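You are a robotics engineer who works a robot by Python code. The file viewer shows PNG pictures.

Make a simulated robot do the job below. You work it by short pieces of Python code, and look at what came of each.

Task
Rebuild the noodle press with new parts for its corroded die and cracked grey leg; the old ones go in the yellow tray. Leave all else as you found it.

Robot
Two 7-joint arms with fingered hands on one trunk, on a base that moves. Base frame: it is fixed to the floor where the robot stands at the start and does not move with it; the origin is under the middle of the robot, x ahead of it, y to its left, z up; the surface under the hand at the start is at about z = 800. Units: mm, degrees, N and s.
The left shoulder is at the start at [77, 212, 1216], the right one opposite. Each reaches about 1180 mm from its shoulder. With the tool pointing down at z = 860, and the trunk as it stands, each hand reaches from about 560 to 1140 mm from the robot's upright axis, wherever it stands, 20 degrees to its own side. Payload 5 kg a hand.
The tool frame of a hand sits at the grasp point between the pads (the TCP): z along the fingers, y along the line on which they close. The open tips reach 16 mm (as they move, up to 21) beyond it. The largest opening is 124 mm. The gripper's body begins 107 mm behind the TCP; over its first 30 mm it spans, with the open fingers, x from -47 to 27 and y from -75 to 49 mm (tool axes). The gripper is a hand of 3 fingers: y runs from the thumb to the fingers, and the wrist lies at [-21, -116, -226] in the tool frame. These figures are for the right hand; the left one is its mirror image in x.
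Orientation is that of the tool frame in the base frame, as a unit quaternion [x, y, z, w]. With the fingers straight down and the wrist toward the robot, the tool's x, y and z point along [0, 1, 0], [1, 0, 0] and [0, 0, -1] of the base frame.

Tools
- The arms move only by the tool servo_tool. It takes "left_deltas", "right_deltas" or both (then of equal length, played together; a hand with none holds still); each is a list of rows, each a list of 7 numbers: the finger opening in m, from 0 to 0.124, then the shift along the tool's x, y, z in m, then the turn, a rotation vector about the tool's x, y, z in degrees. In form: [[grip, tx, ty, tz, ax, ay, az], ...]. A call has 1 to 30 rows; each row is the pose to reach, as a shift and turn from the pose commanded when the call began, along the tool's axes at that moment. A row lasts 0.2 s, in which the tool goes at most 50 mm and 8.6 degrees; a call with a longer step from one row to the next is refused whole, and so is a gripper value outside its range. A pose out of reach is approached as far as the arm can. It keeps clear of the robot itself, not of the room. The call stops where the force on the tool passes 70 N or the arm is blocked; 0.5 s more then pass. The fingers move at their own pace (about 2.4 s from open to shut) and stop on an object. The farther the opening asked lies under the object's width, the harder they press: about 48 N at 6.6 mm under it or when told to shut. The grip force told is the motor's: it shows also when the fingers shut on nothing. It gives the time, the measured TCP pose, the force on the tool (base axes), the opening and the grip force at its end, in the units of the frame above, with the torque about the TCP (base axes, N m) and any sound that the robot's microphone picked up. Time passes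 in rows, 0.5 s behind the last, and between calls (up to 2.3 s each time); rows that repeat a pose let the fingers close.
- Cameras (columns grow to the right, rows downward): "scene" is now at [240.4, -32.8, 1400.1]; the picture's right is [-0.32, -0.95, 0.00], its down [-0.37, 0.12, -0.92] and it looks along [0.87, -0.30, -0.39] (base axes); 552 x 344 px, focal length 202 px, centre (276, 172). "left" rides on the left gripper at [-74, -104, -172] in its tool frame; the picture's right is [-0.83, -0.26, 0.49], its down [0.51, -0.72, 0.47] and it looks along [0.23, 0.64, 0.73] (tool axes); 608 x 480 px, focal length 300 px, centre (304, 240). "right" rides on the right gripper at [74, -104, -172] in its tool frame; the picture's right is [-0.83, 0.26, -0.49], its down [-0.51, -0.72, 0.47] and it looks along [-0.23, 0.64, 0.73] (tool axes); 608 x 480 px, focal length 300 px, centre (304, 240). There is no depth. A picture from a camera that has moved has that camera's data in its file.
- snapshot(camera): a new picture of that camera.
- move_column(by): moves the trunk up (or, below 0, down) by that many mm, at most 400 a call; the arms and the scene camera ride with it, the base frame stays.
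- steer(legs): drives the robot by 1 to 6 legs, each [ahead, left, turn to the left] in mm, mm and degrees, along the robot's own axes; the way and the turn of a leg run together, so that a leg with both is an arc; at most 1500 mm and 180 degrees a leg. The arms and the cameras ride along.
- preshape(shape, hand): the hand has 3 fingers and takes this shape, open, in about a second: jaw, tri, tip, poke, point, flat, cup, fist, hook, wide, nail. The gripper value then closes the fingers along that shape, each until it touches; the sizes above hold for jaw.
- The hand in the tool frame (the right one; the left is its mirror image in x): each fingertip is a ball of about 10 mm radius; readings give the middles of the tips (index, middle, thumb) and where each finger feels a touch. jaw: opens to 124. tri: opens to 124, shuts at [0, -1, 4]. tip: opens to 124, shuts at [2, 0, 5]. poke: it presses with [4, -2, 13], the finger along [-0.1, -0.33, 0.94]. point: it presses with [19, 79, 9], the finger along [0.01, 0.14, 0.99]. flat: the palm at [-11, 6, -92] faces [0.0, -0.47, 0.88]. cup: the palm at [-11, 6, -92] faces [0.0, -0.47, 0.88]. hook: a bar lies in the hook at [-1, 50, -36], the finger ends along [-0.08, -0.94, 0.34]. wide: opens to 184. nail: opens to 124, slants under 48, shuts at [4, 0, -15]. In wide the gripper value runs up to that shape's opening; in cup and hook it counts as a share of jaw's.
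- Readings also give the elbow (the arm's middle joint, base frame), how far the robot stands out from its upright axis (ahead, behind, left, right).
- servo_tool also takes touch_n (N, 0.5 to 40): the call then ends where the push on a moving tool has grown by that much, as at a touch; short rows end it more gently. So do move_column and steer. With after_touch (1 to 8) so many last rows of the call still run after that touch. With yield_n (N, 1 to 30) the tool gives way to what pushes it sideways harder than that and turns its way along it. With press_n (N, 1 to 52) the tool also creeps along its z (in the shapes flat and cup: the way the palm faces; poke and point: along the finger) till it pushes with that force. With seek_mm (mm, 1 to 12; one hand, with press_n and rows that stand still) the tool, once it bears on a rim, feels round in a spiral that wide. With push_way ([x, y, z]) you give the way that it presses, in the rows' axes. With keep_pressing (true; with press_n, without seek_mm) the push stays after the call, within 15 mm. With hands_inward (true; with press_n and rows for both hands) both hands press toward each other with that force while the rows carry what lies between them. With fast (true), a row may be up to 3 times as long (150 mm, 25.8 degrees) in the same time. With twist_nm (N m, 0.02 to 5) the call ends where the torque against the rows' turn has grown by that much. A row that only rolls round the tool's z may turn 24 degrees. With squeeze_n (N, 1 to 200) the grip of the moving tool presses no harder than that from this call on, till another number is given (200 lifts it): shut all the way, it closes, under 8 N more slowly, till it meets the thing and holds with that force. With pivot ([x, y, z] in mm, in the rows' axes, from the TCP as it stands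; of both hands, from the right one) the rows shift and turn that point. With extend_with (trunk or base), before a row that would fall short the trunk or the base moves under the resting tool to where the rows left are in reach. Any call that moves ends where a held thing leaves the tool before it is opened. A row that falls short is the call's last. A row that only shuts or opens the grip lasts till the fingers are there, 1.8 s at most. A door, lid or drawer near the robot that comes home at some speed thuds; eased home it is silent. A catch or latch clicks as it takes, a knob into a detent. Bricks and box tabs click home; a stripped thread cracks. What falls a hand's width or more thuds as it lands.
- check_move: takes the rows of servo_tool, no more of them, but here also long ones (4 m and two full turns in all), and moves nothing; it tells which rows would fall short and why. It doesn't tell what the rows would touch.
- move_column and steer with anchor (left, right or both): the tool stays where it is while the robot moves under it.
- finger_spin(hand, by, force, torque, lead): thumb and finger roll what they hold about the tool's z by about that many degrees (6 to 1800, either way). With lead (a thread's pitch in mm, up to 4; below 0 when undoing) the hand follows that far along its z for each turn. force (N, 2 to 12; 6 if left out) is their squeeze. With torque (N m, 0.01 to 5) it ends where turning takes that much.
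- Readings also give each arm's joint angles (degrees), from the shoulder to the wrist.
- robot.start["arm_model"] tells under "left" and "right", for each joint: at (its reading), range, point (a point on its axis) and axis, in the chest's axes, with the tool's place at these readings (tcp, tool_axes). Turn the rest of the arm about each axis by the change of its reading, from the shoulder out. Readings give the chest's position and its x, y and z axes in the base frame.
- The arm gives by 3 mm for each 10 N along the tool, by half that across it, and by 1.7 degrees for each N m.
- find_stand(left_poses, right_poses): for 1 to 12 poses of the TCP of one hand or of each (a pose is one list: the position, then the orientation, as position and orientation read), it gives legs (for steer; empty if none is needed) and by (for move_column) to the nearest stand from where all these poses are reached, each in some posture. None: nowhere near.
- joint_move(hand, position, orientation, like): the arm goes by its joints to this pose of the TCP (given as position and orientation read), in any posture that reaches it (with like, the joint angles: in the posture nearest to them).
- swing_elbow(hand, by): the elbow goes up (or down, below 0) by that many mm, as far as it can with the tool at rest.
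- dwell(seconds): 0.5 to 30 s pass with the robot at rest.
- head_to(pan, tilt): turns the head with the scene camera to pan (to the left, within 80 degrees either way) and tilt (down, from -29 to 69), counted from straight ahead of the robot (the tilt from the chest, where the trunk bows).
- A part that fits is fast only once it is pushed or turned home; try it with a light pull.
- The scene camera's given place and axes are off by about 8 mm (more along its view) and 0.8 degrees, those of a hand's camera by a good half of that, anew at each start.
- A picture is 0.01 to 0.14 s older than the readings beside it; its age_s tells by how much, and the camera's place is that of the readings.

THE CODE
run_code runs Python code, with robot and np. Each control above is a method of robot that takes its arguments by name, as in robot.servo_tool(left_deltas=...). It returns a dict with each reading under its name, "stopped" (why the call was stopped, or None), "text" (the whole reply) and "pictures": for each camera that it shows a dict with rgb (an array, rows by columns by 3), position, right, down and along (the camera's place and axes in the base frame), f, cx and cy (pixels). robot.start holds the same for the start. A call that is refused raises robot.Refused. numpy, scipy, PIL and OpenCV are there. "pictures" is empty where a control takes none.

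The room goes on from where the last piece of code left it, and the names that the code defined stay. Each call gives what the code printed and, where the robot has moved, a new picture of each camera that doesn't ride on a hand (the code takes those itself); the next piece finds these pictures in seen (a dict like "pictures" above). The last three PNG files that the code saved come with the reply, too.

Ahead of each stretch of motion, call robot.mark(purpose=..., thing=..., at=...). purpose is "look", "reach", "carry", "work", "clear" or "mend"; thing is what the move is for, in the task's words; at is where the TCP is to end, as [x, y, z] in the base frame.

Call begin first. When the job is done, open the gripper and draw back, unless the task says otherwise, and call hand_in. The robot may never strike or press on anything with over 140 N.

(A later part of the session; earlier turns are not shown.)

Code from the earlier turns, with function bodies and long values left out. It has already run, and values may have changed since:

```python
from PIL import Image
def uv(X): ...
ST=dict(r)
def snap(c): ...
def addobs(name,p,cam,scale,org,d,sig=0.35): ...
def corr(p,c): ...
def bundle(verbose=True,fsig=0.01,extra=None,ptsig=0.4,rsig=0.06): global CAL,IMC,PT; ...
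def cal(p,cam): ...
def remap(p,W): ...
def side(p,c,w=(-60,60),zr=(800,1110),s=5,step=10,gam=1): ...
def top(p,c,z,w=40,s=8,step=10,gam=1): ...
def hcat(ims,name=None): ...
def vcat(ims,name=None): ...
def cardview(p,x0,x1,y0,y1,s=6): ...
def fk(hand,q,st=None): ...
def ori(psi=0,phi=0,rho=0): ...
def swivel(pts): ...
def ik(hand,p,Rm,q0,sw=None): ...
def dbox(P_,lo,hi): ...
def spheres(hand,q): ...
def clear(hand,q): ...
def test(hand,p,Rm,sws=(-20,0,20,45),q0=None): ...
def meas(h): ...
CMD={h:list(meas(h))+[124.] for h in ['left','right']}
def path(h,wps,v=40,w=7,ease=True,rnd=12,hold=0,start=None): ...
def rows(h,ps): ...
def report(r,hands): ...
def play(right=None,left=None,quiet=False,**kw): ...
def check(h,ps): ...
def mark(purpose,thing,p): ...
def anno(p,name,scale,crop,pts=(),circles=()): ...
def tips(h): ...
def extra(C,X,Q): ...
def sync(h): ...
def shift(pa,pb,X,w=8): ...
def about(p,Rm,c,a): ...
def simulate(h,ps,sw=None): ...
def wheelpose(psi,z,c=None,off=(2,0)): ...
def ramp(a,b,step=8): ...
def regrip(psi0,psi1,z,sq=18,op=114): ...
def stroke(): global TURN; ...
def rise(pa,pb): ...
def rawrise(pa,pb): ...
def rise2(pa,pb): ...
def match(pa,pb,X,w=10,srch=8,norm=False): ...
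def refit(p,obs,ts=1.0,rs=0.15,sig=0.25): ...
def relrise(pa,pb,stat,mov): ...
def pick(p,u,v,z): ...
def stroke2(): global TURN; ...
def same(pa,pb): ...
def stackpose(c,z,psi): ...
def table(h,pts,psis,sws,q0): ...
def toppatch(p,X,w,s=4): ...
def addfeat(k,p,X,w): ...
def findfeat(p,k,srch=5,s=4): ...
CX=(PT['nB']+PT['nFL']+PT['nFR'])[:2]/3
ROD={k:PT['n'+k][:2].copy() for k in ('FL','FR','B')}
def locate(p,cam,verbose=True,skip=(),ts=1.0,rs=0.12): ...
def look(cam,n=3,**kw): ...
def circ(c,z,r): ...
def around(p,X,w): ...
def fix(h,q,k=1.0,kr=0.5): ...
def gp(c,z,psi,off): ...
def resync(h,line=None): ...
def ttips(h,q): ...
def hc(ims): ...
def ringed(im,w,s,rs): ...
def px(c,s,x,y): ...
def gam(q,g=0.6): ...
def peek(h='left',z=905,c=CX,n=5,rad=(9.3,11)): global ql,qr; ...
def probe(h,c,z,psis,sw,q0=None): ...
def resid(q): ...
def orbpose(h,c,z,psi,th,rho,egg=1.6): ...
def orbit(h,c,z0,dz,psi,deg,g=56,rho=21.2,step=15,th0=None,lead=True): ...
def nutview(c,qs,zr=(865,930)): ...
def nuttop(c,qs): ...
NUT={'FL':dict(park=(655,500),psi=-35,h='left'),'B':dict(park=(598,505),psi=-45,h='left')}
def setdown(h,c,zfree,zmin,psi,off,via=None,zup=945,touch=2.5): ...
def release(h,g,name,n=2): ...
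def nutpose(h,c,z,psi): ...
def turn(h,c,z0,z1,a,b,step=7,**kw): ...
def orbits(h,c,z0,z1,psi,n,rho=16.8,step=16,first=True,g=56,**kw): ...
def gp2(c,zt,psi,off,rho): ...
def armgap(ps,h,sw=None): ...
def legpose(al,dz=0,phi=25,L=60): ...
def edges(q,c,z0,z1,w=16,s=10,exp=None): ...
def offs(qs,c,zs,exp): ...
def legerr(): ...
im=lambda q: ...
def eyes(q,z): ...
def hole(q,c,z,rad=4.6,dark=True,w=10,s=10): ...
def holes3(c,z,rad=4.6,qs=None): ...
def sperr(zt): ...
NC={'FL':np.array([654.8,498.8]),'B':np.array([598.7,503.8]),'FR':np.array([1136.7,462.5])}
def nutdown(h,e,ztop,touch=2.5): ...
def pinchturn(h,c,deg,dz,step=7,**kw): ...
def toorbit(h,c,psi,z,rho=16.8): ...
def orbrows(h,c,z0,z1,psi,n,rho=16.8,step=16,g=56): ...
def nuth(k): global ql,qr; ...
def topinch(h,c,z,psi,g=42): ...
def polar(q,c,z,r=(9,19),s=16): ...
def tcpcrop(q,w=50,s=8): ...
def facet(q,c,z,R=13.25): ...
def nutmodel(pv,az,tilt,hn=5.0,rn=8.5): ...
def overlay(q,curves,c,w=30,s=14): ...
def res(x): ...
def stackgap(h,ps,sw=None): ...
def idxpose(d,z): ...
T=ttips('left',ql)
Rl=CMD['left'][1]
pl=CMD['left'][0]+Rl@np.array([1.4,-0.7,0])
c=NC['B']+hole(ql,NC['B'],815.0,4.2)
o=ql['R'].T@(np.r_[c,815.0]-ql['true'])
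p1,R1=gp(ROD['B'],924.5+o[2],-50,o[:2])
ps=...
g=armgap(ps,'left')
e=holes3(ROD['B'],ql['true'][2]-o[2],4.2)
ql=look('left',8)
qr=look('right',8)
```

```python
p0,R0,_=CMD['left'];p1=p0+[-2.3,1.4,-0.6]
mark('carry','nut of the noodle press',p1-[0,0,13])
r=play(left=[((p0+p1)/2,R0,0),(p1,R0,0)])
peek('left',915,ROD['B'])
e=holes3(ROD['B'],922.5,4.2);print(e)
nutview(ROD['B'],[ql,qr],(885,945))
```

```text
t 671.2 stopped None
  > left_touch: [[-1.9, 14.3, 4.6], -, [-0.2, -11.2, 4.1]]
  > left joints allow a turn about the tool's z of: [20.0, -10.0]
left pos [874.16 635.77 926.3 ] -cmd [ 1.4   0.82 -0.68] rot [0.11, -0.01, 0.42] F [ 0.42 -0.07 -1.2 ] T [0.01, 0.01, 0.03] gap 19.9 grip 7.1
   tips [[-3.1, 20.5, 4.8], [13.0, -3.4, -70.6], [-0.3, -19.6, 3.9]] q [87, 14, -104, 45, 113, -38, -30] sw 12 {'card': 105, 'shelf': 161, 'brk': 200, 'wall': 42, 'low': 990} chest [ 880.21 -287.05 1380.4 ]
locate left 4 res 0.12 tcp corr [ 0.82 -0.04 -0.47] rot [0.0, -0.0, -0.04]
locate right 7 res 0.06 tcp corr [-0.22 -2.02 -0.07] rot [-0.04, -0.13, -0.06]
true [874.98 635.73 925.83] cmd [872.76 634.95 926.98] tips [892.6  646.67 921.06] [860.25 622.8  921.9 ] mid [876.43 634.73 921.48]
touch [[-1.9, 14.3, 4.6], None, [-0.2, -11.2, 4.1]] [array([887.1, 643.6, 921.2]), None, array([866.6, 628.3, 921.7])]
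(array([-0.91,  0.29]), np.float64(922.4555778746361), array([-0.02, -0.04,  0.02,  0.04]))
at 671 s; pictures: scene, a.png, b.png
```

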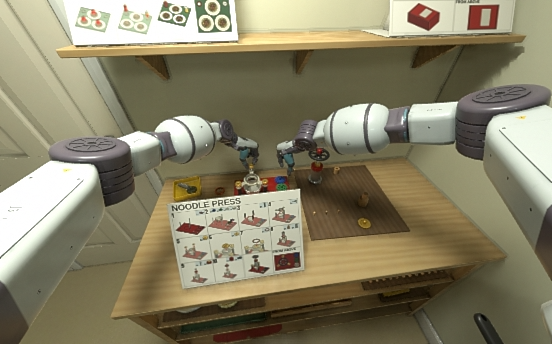

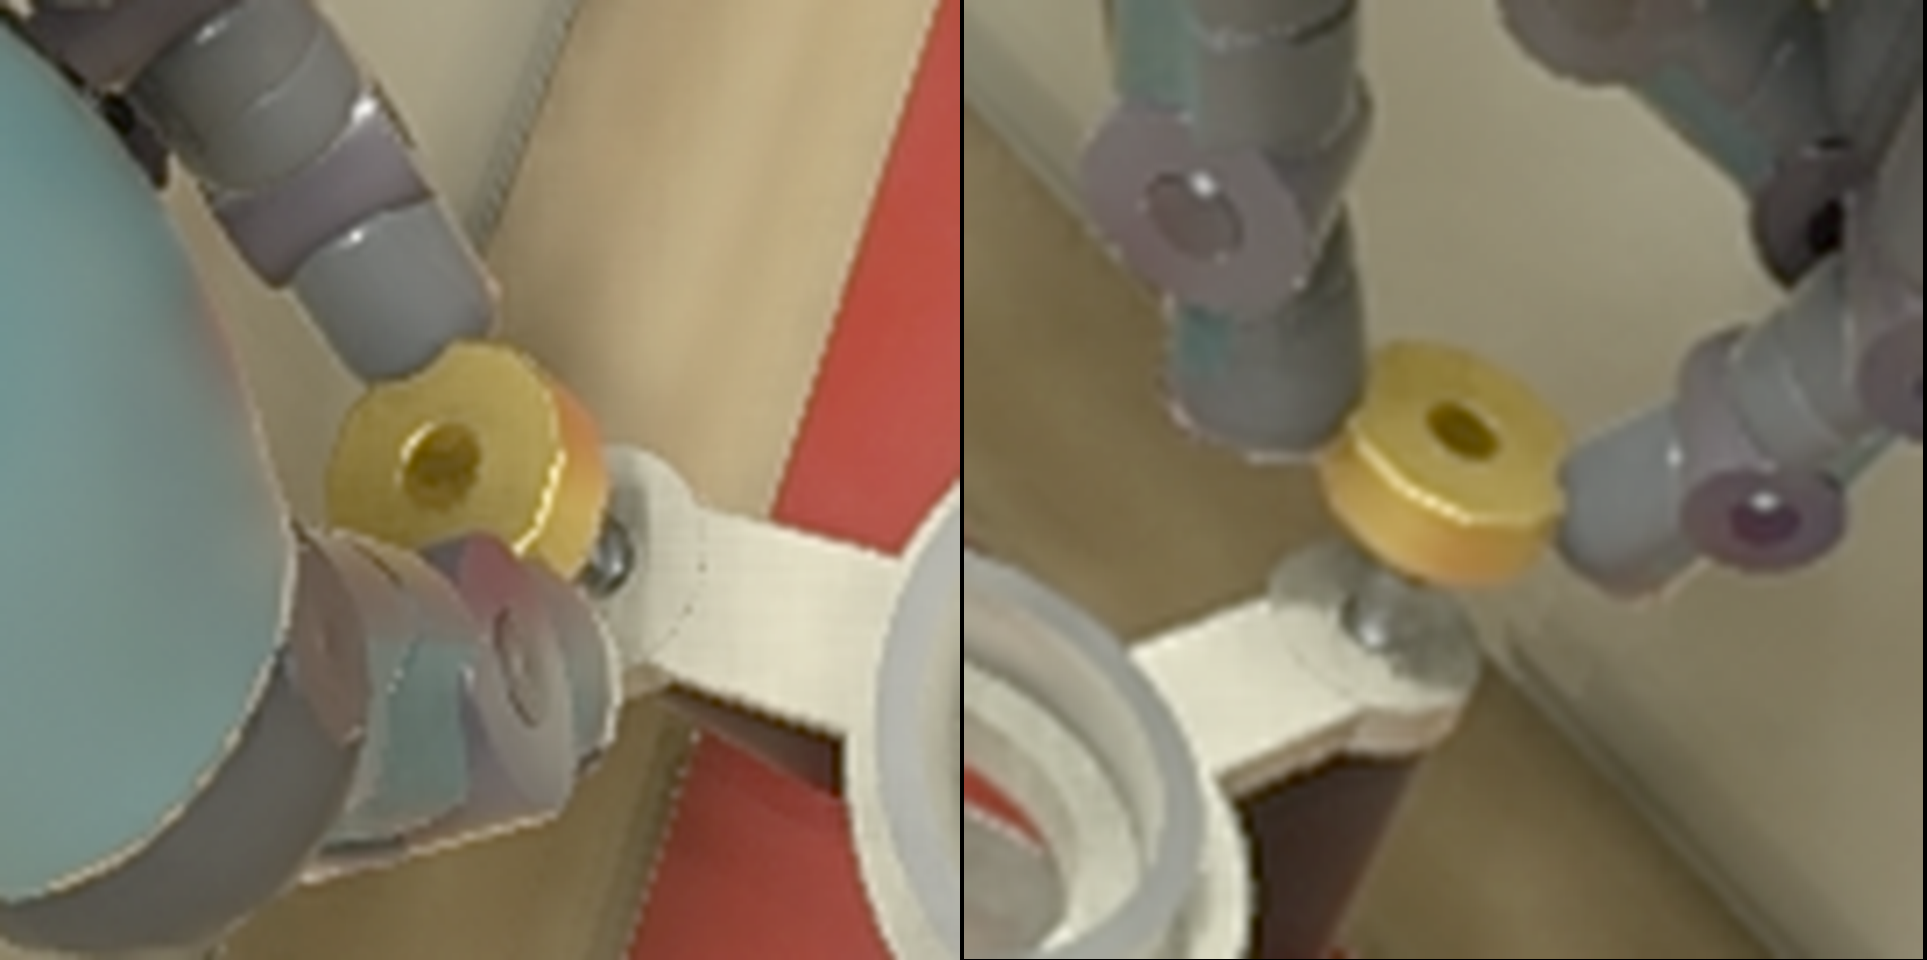

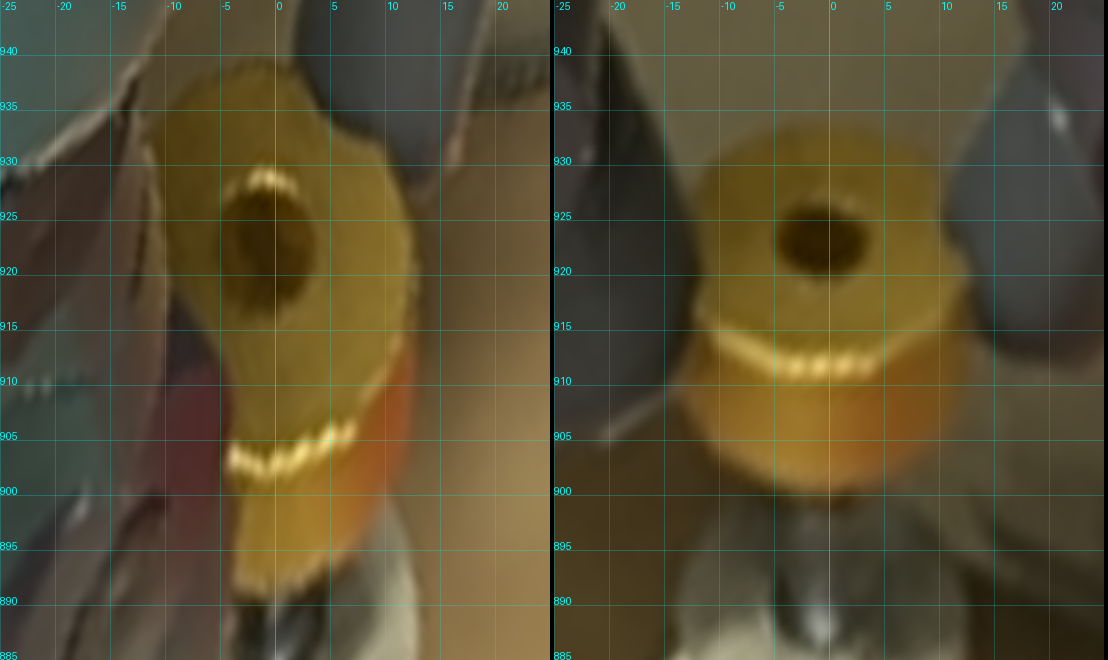

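```python
r=nutdown('left',np.array([-0.55,0.35]),922.5)
peek('left',905,ROD['B'])
print(holes3(ROD['B'],910.3,4.2))
nutview(ROD['B'],[ql,qr],(875,930))
```

```text
t 673.4 stopped None
  > left_touch: [[-2.1, 13.4, 5.1], -, [-0.9, -11.6, 3.6]]
  > left joints allow a turn about the tool's z of: [20.0, -10.0]
left pos [875.44 634.34 913.  ] -cmd [ 2.12 -0.26  0.42] rot [0.23, -0.03, 0.34] F [ 0.4  -0.21  1.  ] T [-0.0, -0.01, -0.02] gap 19.6 grip 7.7
   tips [[-3.1, 20.5, 4.8], [13.0, -3.4, -70.6], [-1.0, -19.6, 4.2]] q [86, 13, -103, 43, 113, -37, -31] sw 11 {'card': 94, 'shelf': 172, 'brk': 210, 'wall': 42, 'low': 977} chest [ 880.12 -287.6  1380.5 ]
locate left 5 res 0.13 tcp corr [-0.33 -0.23 -0.57] rot [-0.05, 0.01, 0.0]
locate right 7 res 0.06 tcp corr [-0.24 -1.96  0.02] rot [-0.03, -0.13, -0.07]
true [875.1  634.12 912.43] cmd [873.31 634.6  912.58] tips [892.74 645.04 907.68] [860.81 620.69 908.17] mid [876.78 632.86 907.93]
touch [[-2.1, 13.4, 5.1], None, [-0.9, -11.6, 3.6]] [array([886.7, 641.2, 907.4]), None, array([866.8, 625.9, 908.8])]
(array([ 0.14, -0.11]), np.float64(910.4916723162527), array([-0.03, -0.08,  0.03,  0.08]))
at 673 s; pictures: scene, a.png, b.png
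```

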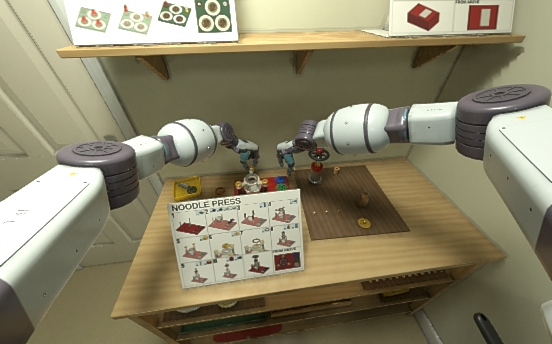

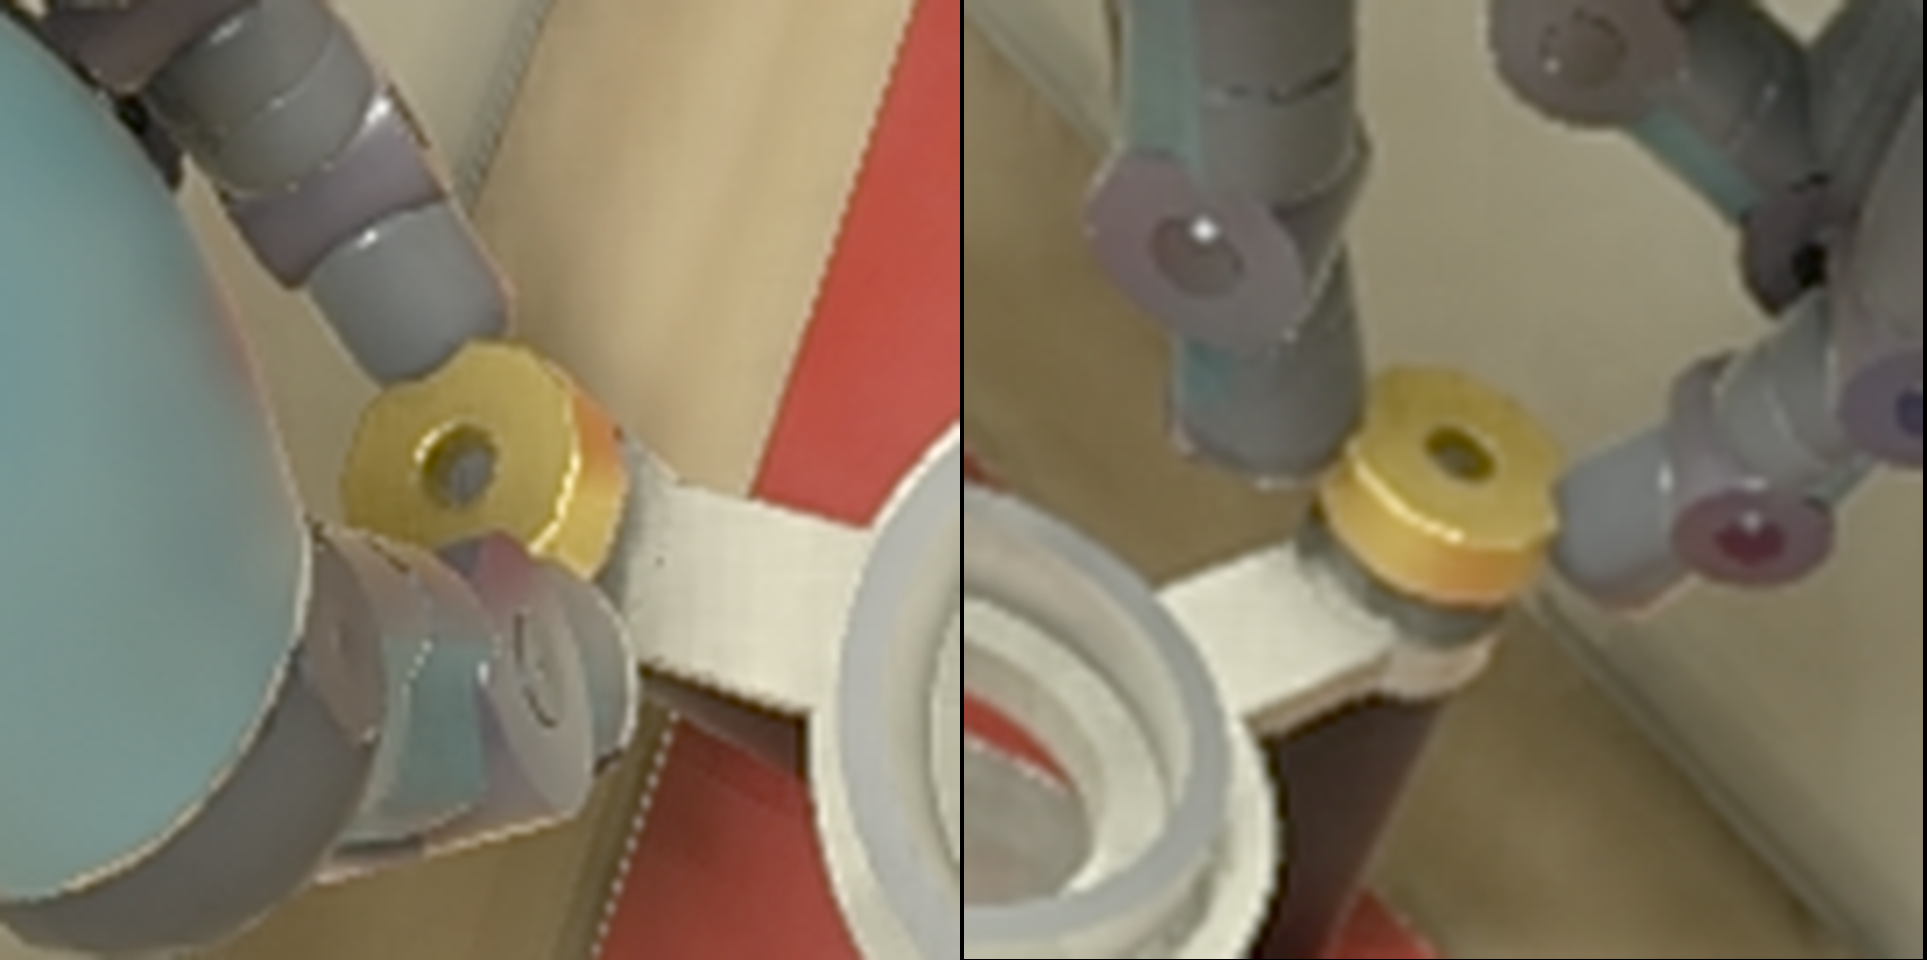

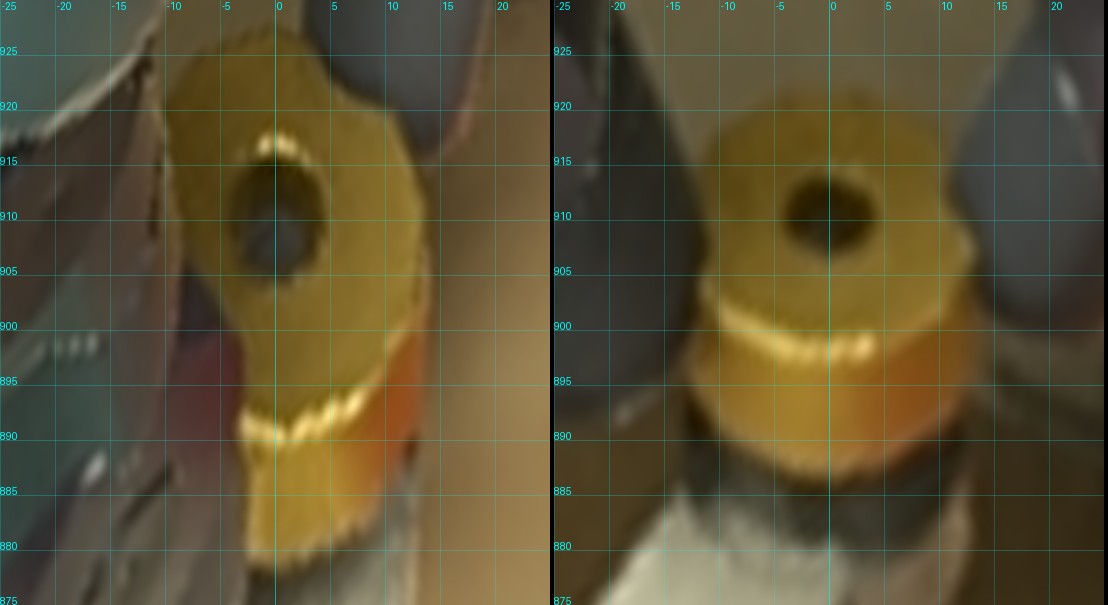

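```python
fix('left',ql,0.6)
ps=pinchturn('left',ROD['B'],-16,-0.6);simulate('left',ps)
mark('work','nut of the noodle press',ps[-1][0])
r=play(left=ps,twist_nm=0.15)
assert not r['stopped']
ps=toorbit('left',ROD['B'],-58,905.6)+orbrows('left',ROD['B'],905.6,904.2,-58,-2,rho=16.6)
simulate('left',ps);g=armgap(ps,'left');assert g>15
mark('work','nut of the noodle press',ps[-1][0])
r=play(left=ps,squeeze_n=15)
peek('left',905,ROD['B'])
print(holes3(ROD['B'],908,4.2))
```

```text
left n 4 worst {'card': 94, 'shelf': 171, 'brk': 209, 'wall': 42, 'low': 976} ikerr 0.0 qend [  84.    7. -103.   27.  131.  -50.  -63.]
t 674.7 stopped None
  > left_touch: [[-2.9, 14.3, 5.3], -, [-0.4, -12.4, 2.4]]
  > left joints allow a turn about the tool's z of: [0.0, -30.0]
left pos [875.7  636.38 913.4 ] -cmd [1.09 1.38 1.51] rot [-0.02, -0.1, -0.14] F [ 1.47 -1.53  2.6 ] T [-0.01, -0.03, 0.04] gap 21.7 grip 6.7
   tips [[-3.1, 20.5, 4.8], [13.0, -3.4, -70.6], [-0.6, -19.8, 2.7]] q [82, 7, -92, 27, 120, -52, -61] sw 0 {'card': 84, 'shelf': 179, 'brk': 214, 'wall': 44, 'low': 977} chest [ 879.93 -287.5  1380.4 ]
left n 51 worst {'card': 68, 'shelf': 180, 'brk': 209, 'wall': 43, 'low': 973} ikerr 0.0 qend [ 82.  15. -92.  42. 110. -45. -43.]
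gap to other arm 101
t 687.0 stopped None
  > left_touch: [[0.7, 30.6, 4.8], -, -]
  > left joints allow a turn about the tool's z of: [20.0, -20.0]
left pos [861.21 623.47 906.5 ] -cmd [ 1.91  0.6  -2.4 ] rot [-0.07, 0.25, -0.17] F [3.1  4.08 0.3 ] T [0.05, -0.0, 0.04] gap 57.6 grip 0.1
   tips [[0.0, 39.2, 5.0], [12.8, -4.8, -57.0], [0.4, -38.9, 4.2]] q [84, 14, -100, 41, 118, -42, -46] sw 8 {'card': 87, 'shelf': 178, 'brk': 211, 'wall': 54, 'low': 972} chest [ 882.02 -286.98 1381.8 ]
locate left 3 res 0.05 tcp corr [0.2  0.67 0.22] rot [0.01, -0.04, -0.01]
locate right 7 res 0.12 tcp corr [ 0.29 -0.42 -0.99] rot [-0.04, -0.02, -0.03]
true [861.41 624.14 906.72] cmd [859.3  622.87 908.9 ] tips [894.7  644.81 901.55] [828.13 603.96 902.68] mid [861.41 624.39 902.12]
touch [[0.7, 30.6, 4.8], None, None] [array([887. , 640.9, 901.8]), None, None]
(array([ 0.21, -0.23]), np.float64(908.6074341063506), array([-0.06, -0.27,  0.06,  0.27]))
at 687 s; pictures: scene, a.png
```

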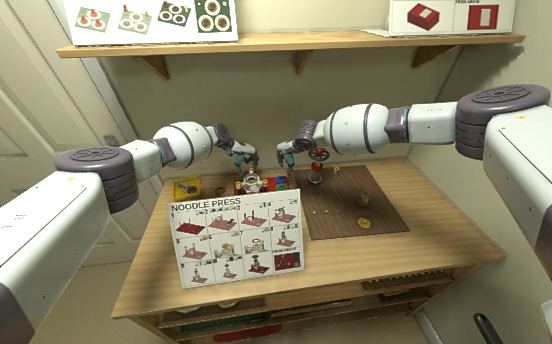

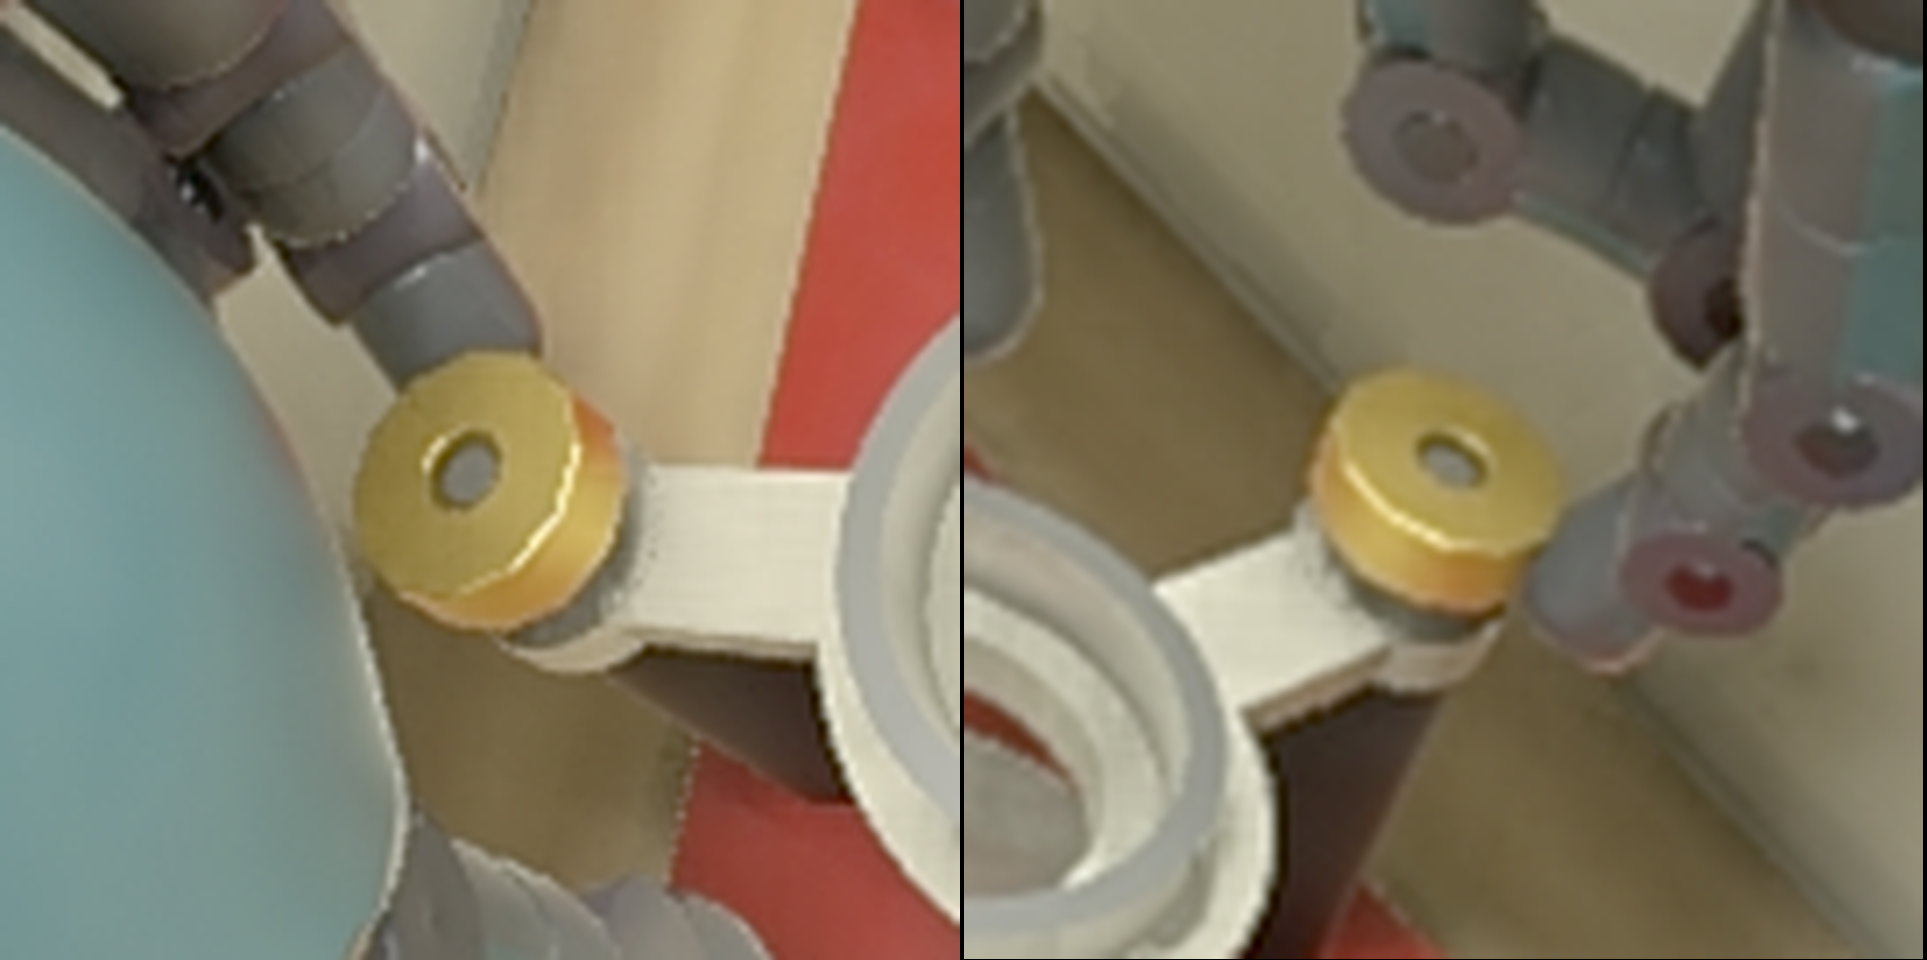

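```python
ps=orbrows('left',ROD['B'],904.4,904.2,-58,-3,rho=16.5)
mark('work','nut of the noodle press',ps[-1][0])
r=play(left=ps,squeeze_n=15)
peek('left',905,ROD['B'])
print(holes3(ROD['B'],905.5,4.2),facet(qr,ROD['B'],905.3),facet(ql,ROD['B'],905.3))
hcat([side(q,ROD['B'],w=(-20,20),zr=(870,925),s=12,step=5,gam=.7) for q in (IMC['RnutB'],qr,IMC['LnutB'],ql)],'b.png')
print(uv(IMC['RnutB']['position']),uv(qr['position']),uv(IMC['LnutB']['position']),uv(ql['position']))
```

```text
t 702.5 stopped None
  > left_touch: [[0.5, 30.9, 5.1], -, -]
  > left joints allow a turn about the tool's z of: [10.0, -20.0]
left pos [861.   626.15 908.1 ] -cmd [ 1.79  3.34 -0.8 ] rot [0.18, 0.32, -0.25] F [2.17 3.66 0.4 ] T [-0.01, -0.06, 0.01] gap 56.1 grip 0.0
   tips [[0.0, 38.0, 4.6], [12.8, -4.8, -57.0], [0.4, -38.9, 4.2]] q [84, 14, -100, 41, 118, -42, -46] sw 8 {'card': 87, 'shelf': 178, 'brk': 210, 'wall': 51, 'low': 973} chest [ 880.99 -284.88 1380.7 ]
locate left 3 res 0.10 tcp corr [ 0.44 -0.68  0.44] rot [0.02, 0.04, -0.03]
locate right 7 res 0.11 tcp corr [ 0.33 -1.14 -0.12] rot [-0.03, -0.06, -0.12]
true [861.44 625.47 908.54] cmd [859.21 622.82 908.9 ] tips [893.73 645.48 903.83] [828.13 605.35 904.46] mid [860.93 625.41 904.15]
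touch [[0.5, 30.9, 5.1], None, None] [array([887.4, 642.2, 903.4]), None, None]
(array([-0.22,  0.66]), np.float64(904.6715491238732), array([-0.04, -0.16,  0.04,  0.16])) (np.float64(28.7), np.float64(0.05), 230) (np.float64(25.1), np.float64(0.16), 186)
[ 997.9   392.15 1174.87] [1001.15  418.4  1129.24] [ 819.34  520.86 1097.92] [ 811.48  506.37 1077.59]
at 703 s; pictures: scene, a.png, b.png
```

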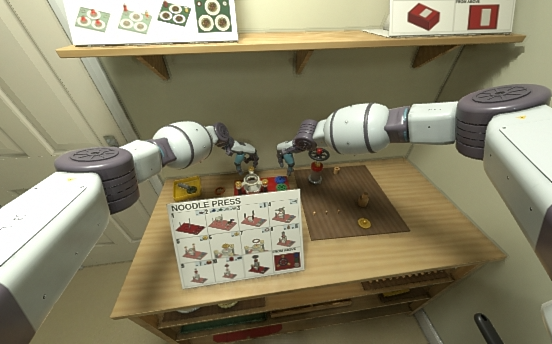

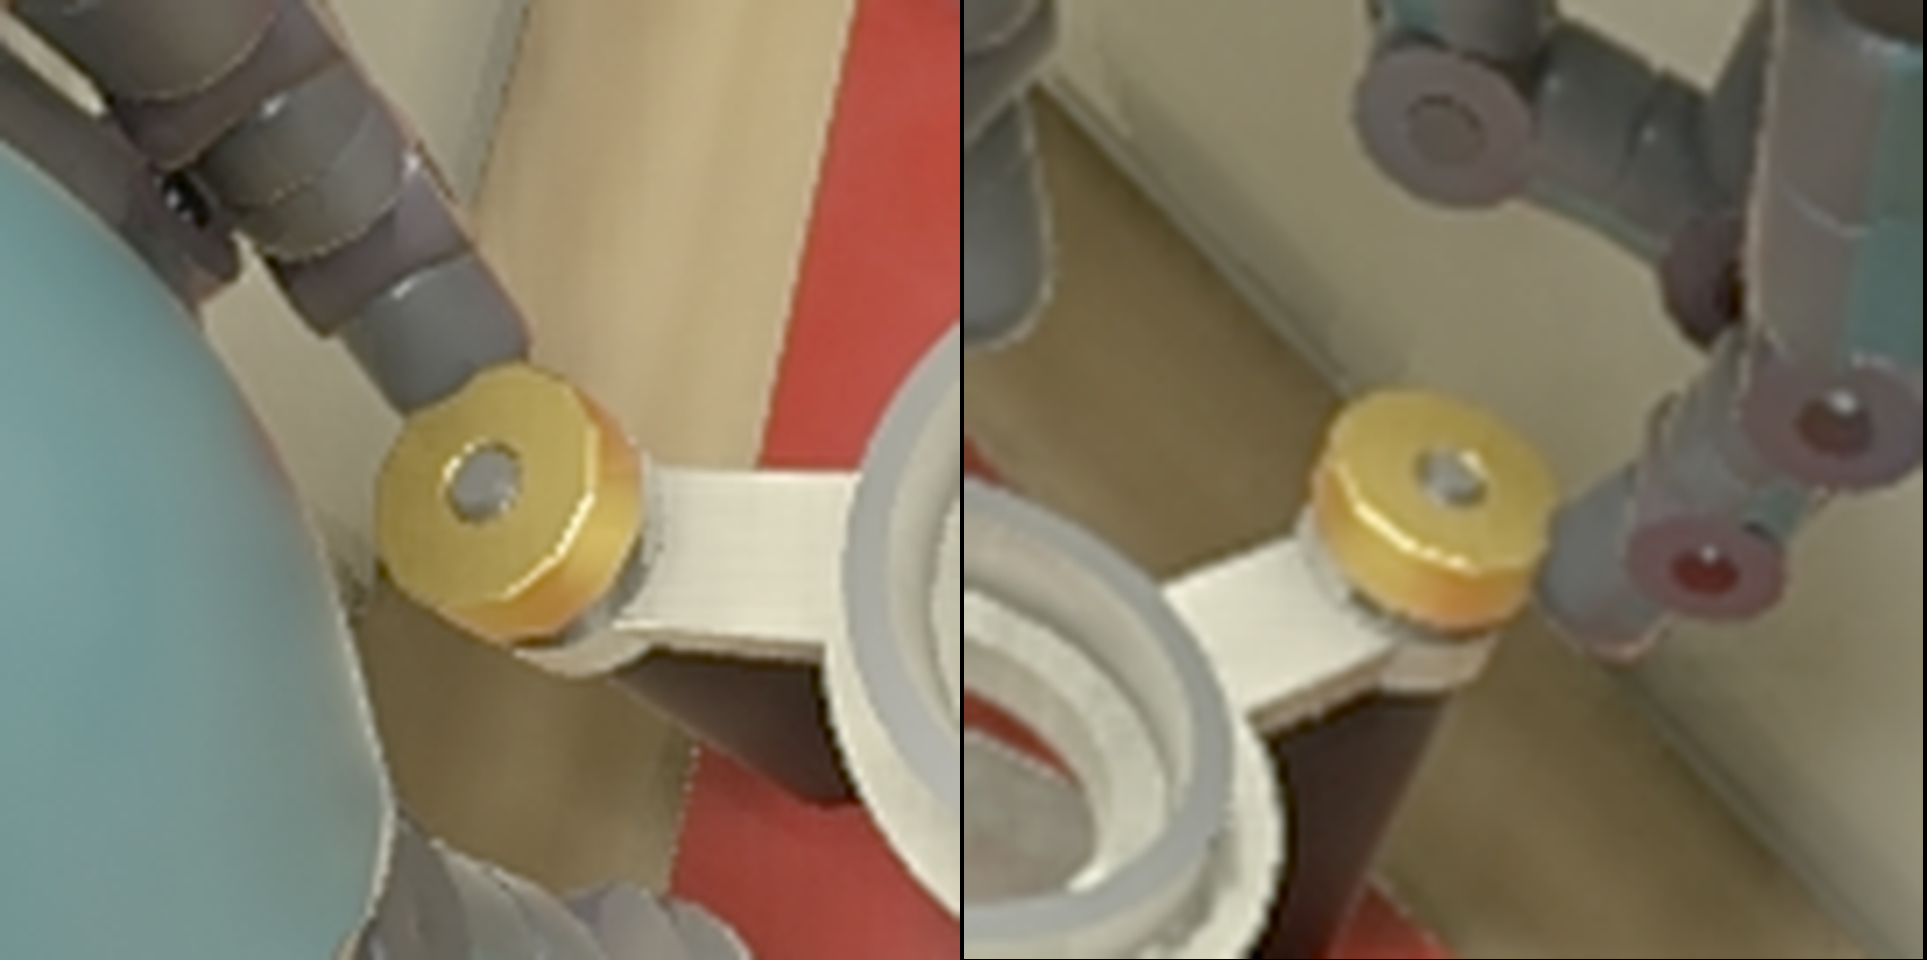

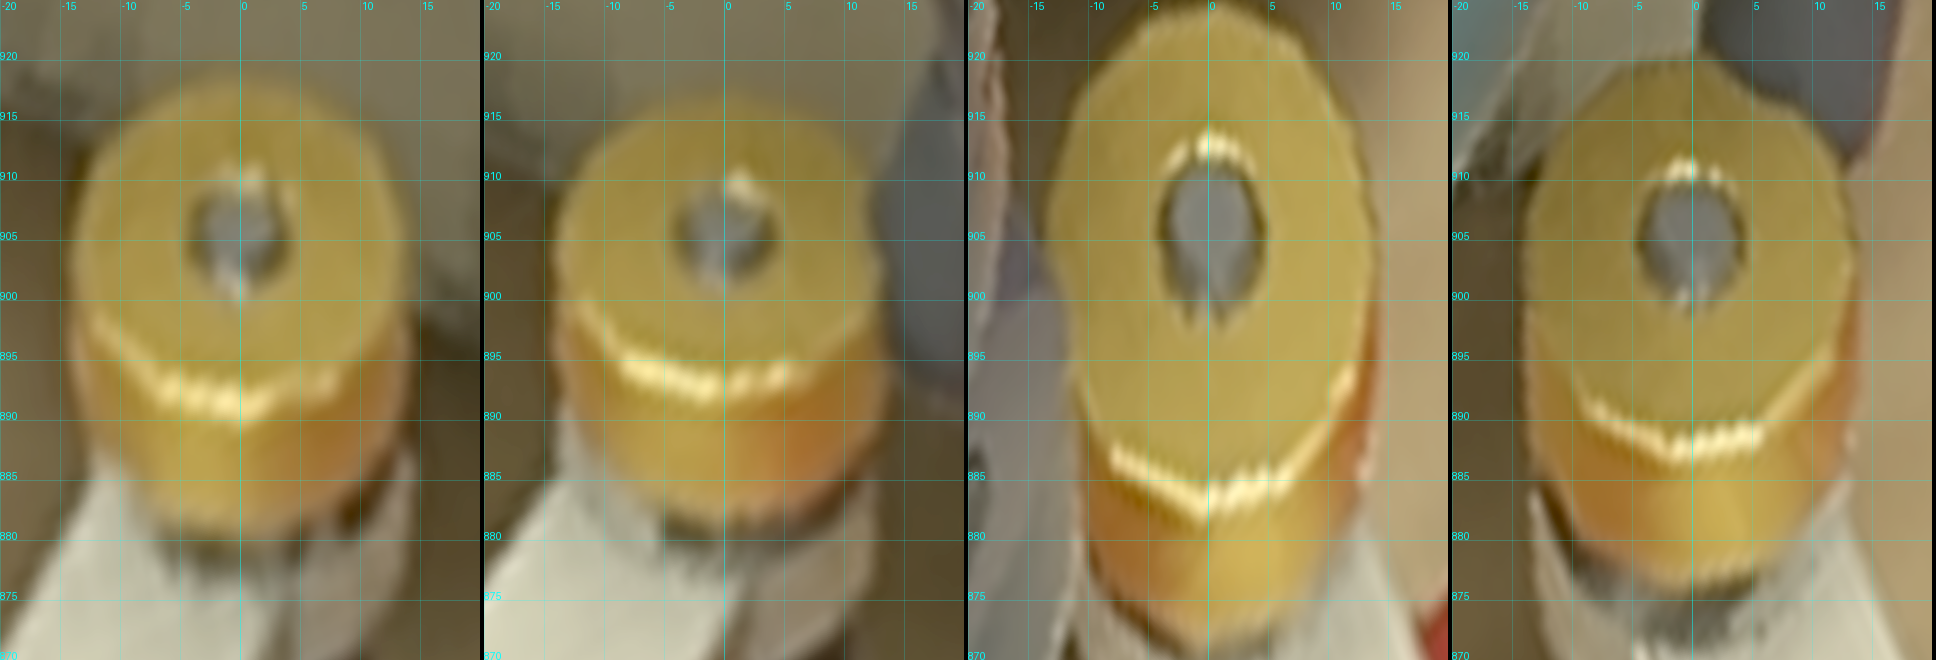

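```python
cB=ROD['B']-np.array([0.8,0.6])
ps=topinch('left',cB,906.2,-42);simulate('left',ps)
mark('work','nut of the noodle press',ps[-1][0])
r=play(left=ps,squeeze_n=14)
qC=look('left',5);print(qC['true'],facet(qC,ROD['B'],905.3))
r=play(left=[nutpose('left',cB,906.2,a)+(0,) for a in ramp(-42,-60,4)],twist_nm=0.17)
peek('left',905,ROD['B'])
print(facet(qr,ROD['B'],905.3),facet(ql,ROD['B'],905.3))
hcat([top(q,ROD['B'],905.3,w=20,s=16,step=5,gam=.7) for q in (qC,ql,qr)],'b.png')
```

```text
left n 7 worst {'card': 84, 'shelf': 178, 'brk': 210, 'wall': 40, 'low': 970} ikerr 0.0 qend [  84.   15. -100.   47.   99.  -35.  -14.]
t 705.8 stopped None
  > left_mean force: [2.47, 0.7, -0.02]
  > left_touch: [[-1.5, 13.3, 5.9], -, [-2.4, -14.0, 3.1]]
  > right_mean force: [-0.05, 0.16, 0.12]
  > left joints allow a turn about the tool's z of: [20.0, 0.0]
left pos [875.42 636.43 904.1 ] -cmd [-0.18  2.24 -2.1 ] rot [0.22, -0.13, -0.34] F [1.28 2.16 0.  ] T [0.05, -0.02, -0.05] gap 19.4 grip 14.0
   tips [[-1.9, 19.3, 5.5], [12.4, -4.5, -67.3], [0.1, -21.6, 3.1]] q [88, 13, -110, 46, 110, -31, -17] sw 18 {'card': 98, 'shelf': 169, 'brk': 210, 'wall': 38, 'low': 970} chest [ 881.01 -285.24 1380.8 ]
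locate left 5 res 0.18 tcp corr [-0.47  0.46  0.12] rot [0.01, -0.02, 0.05]
[874.95 636.89 904.22] (np.float64(23.5), np.float64(0.13), 210)
t 707.4 stopped None
  > left_touch: [[-2.5, 11.5, 6.4], -, [-3.2, -12.5, 3.2]]
  > left joints allow a turn about the tool's z of: [10.0, -20.0]
left pos [875.38 636.65 904.  ] -cmd [-0.52  2.34 -2.2 ] rot [-0.22, 0.05, -0.04] F [ 2.47  2.39 -0.8 ] T [0.05, -0.07, 0.14] gap 19.7 grip 14.1
   tips [[-1.9, 19.3, 5.5], [11.5, -3.6, -70.3], [-3.2, -21.6, 3.2]] q [82, 9, -96, 32, 119, -46, -52] sw 4 {'card': 83, 'shelf': 183, 'brk': 219, 'wall': 41, 'low': 969} chest [ 882.16 -285.64 1380.8 ]
locate left 4 res 0.09 tcp corr [-0.12 -0.09  0.03] rot [-0.03, -0.01, -0.03]
locate right 7 res 0.10 tcp corr [ 0.39 -1.13 -0.03] rot [-0.03, -0.05, -0.12]
true [875.26 636.56 904.03] cmd [875.9  634.31 906.2 ] tips [892.92 644.53 898.49] [858.14 622.99 900.9 ] mid [875.53 633.76 899.7 ]
touch [[-2.5, 11.5, 6.4], None, [-3.2, -12.5, 3.2]] [array([886.5, 640.1, 897.6]), None, array([866. , 627.5, 900.9])]
(np.float64(27.5), np.float64(0.18), 166) (np.float64(22.0), np.float64(0.06), 223)
at 707 s; pictures: scene, a.png, b.png
```

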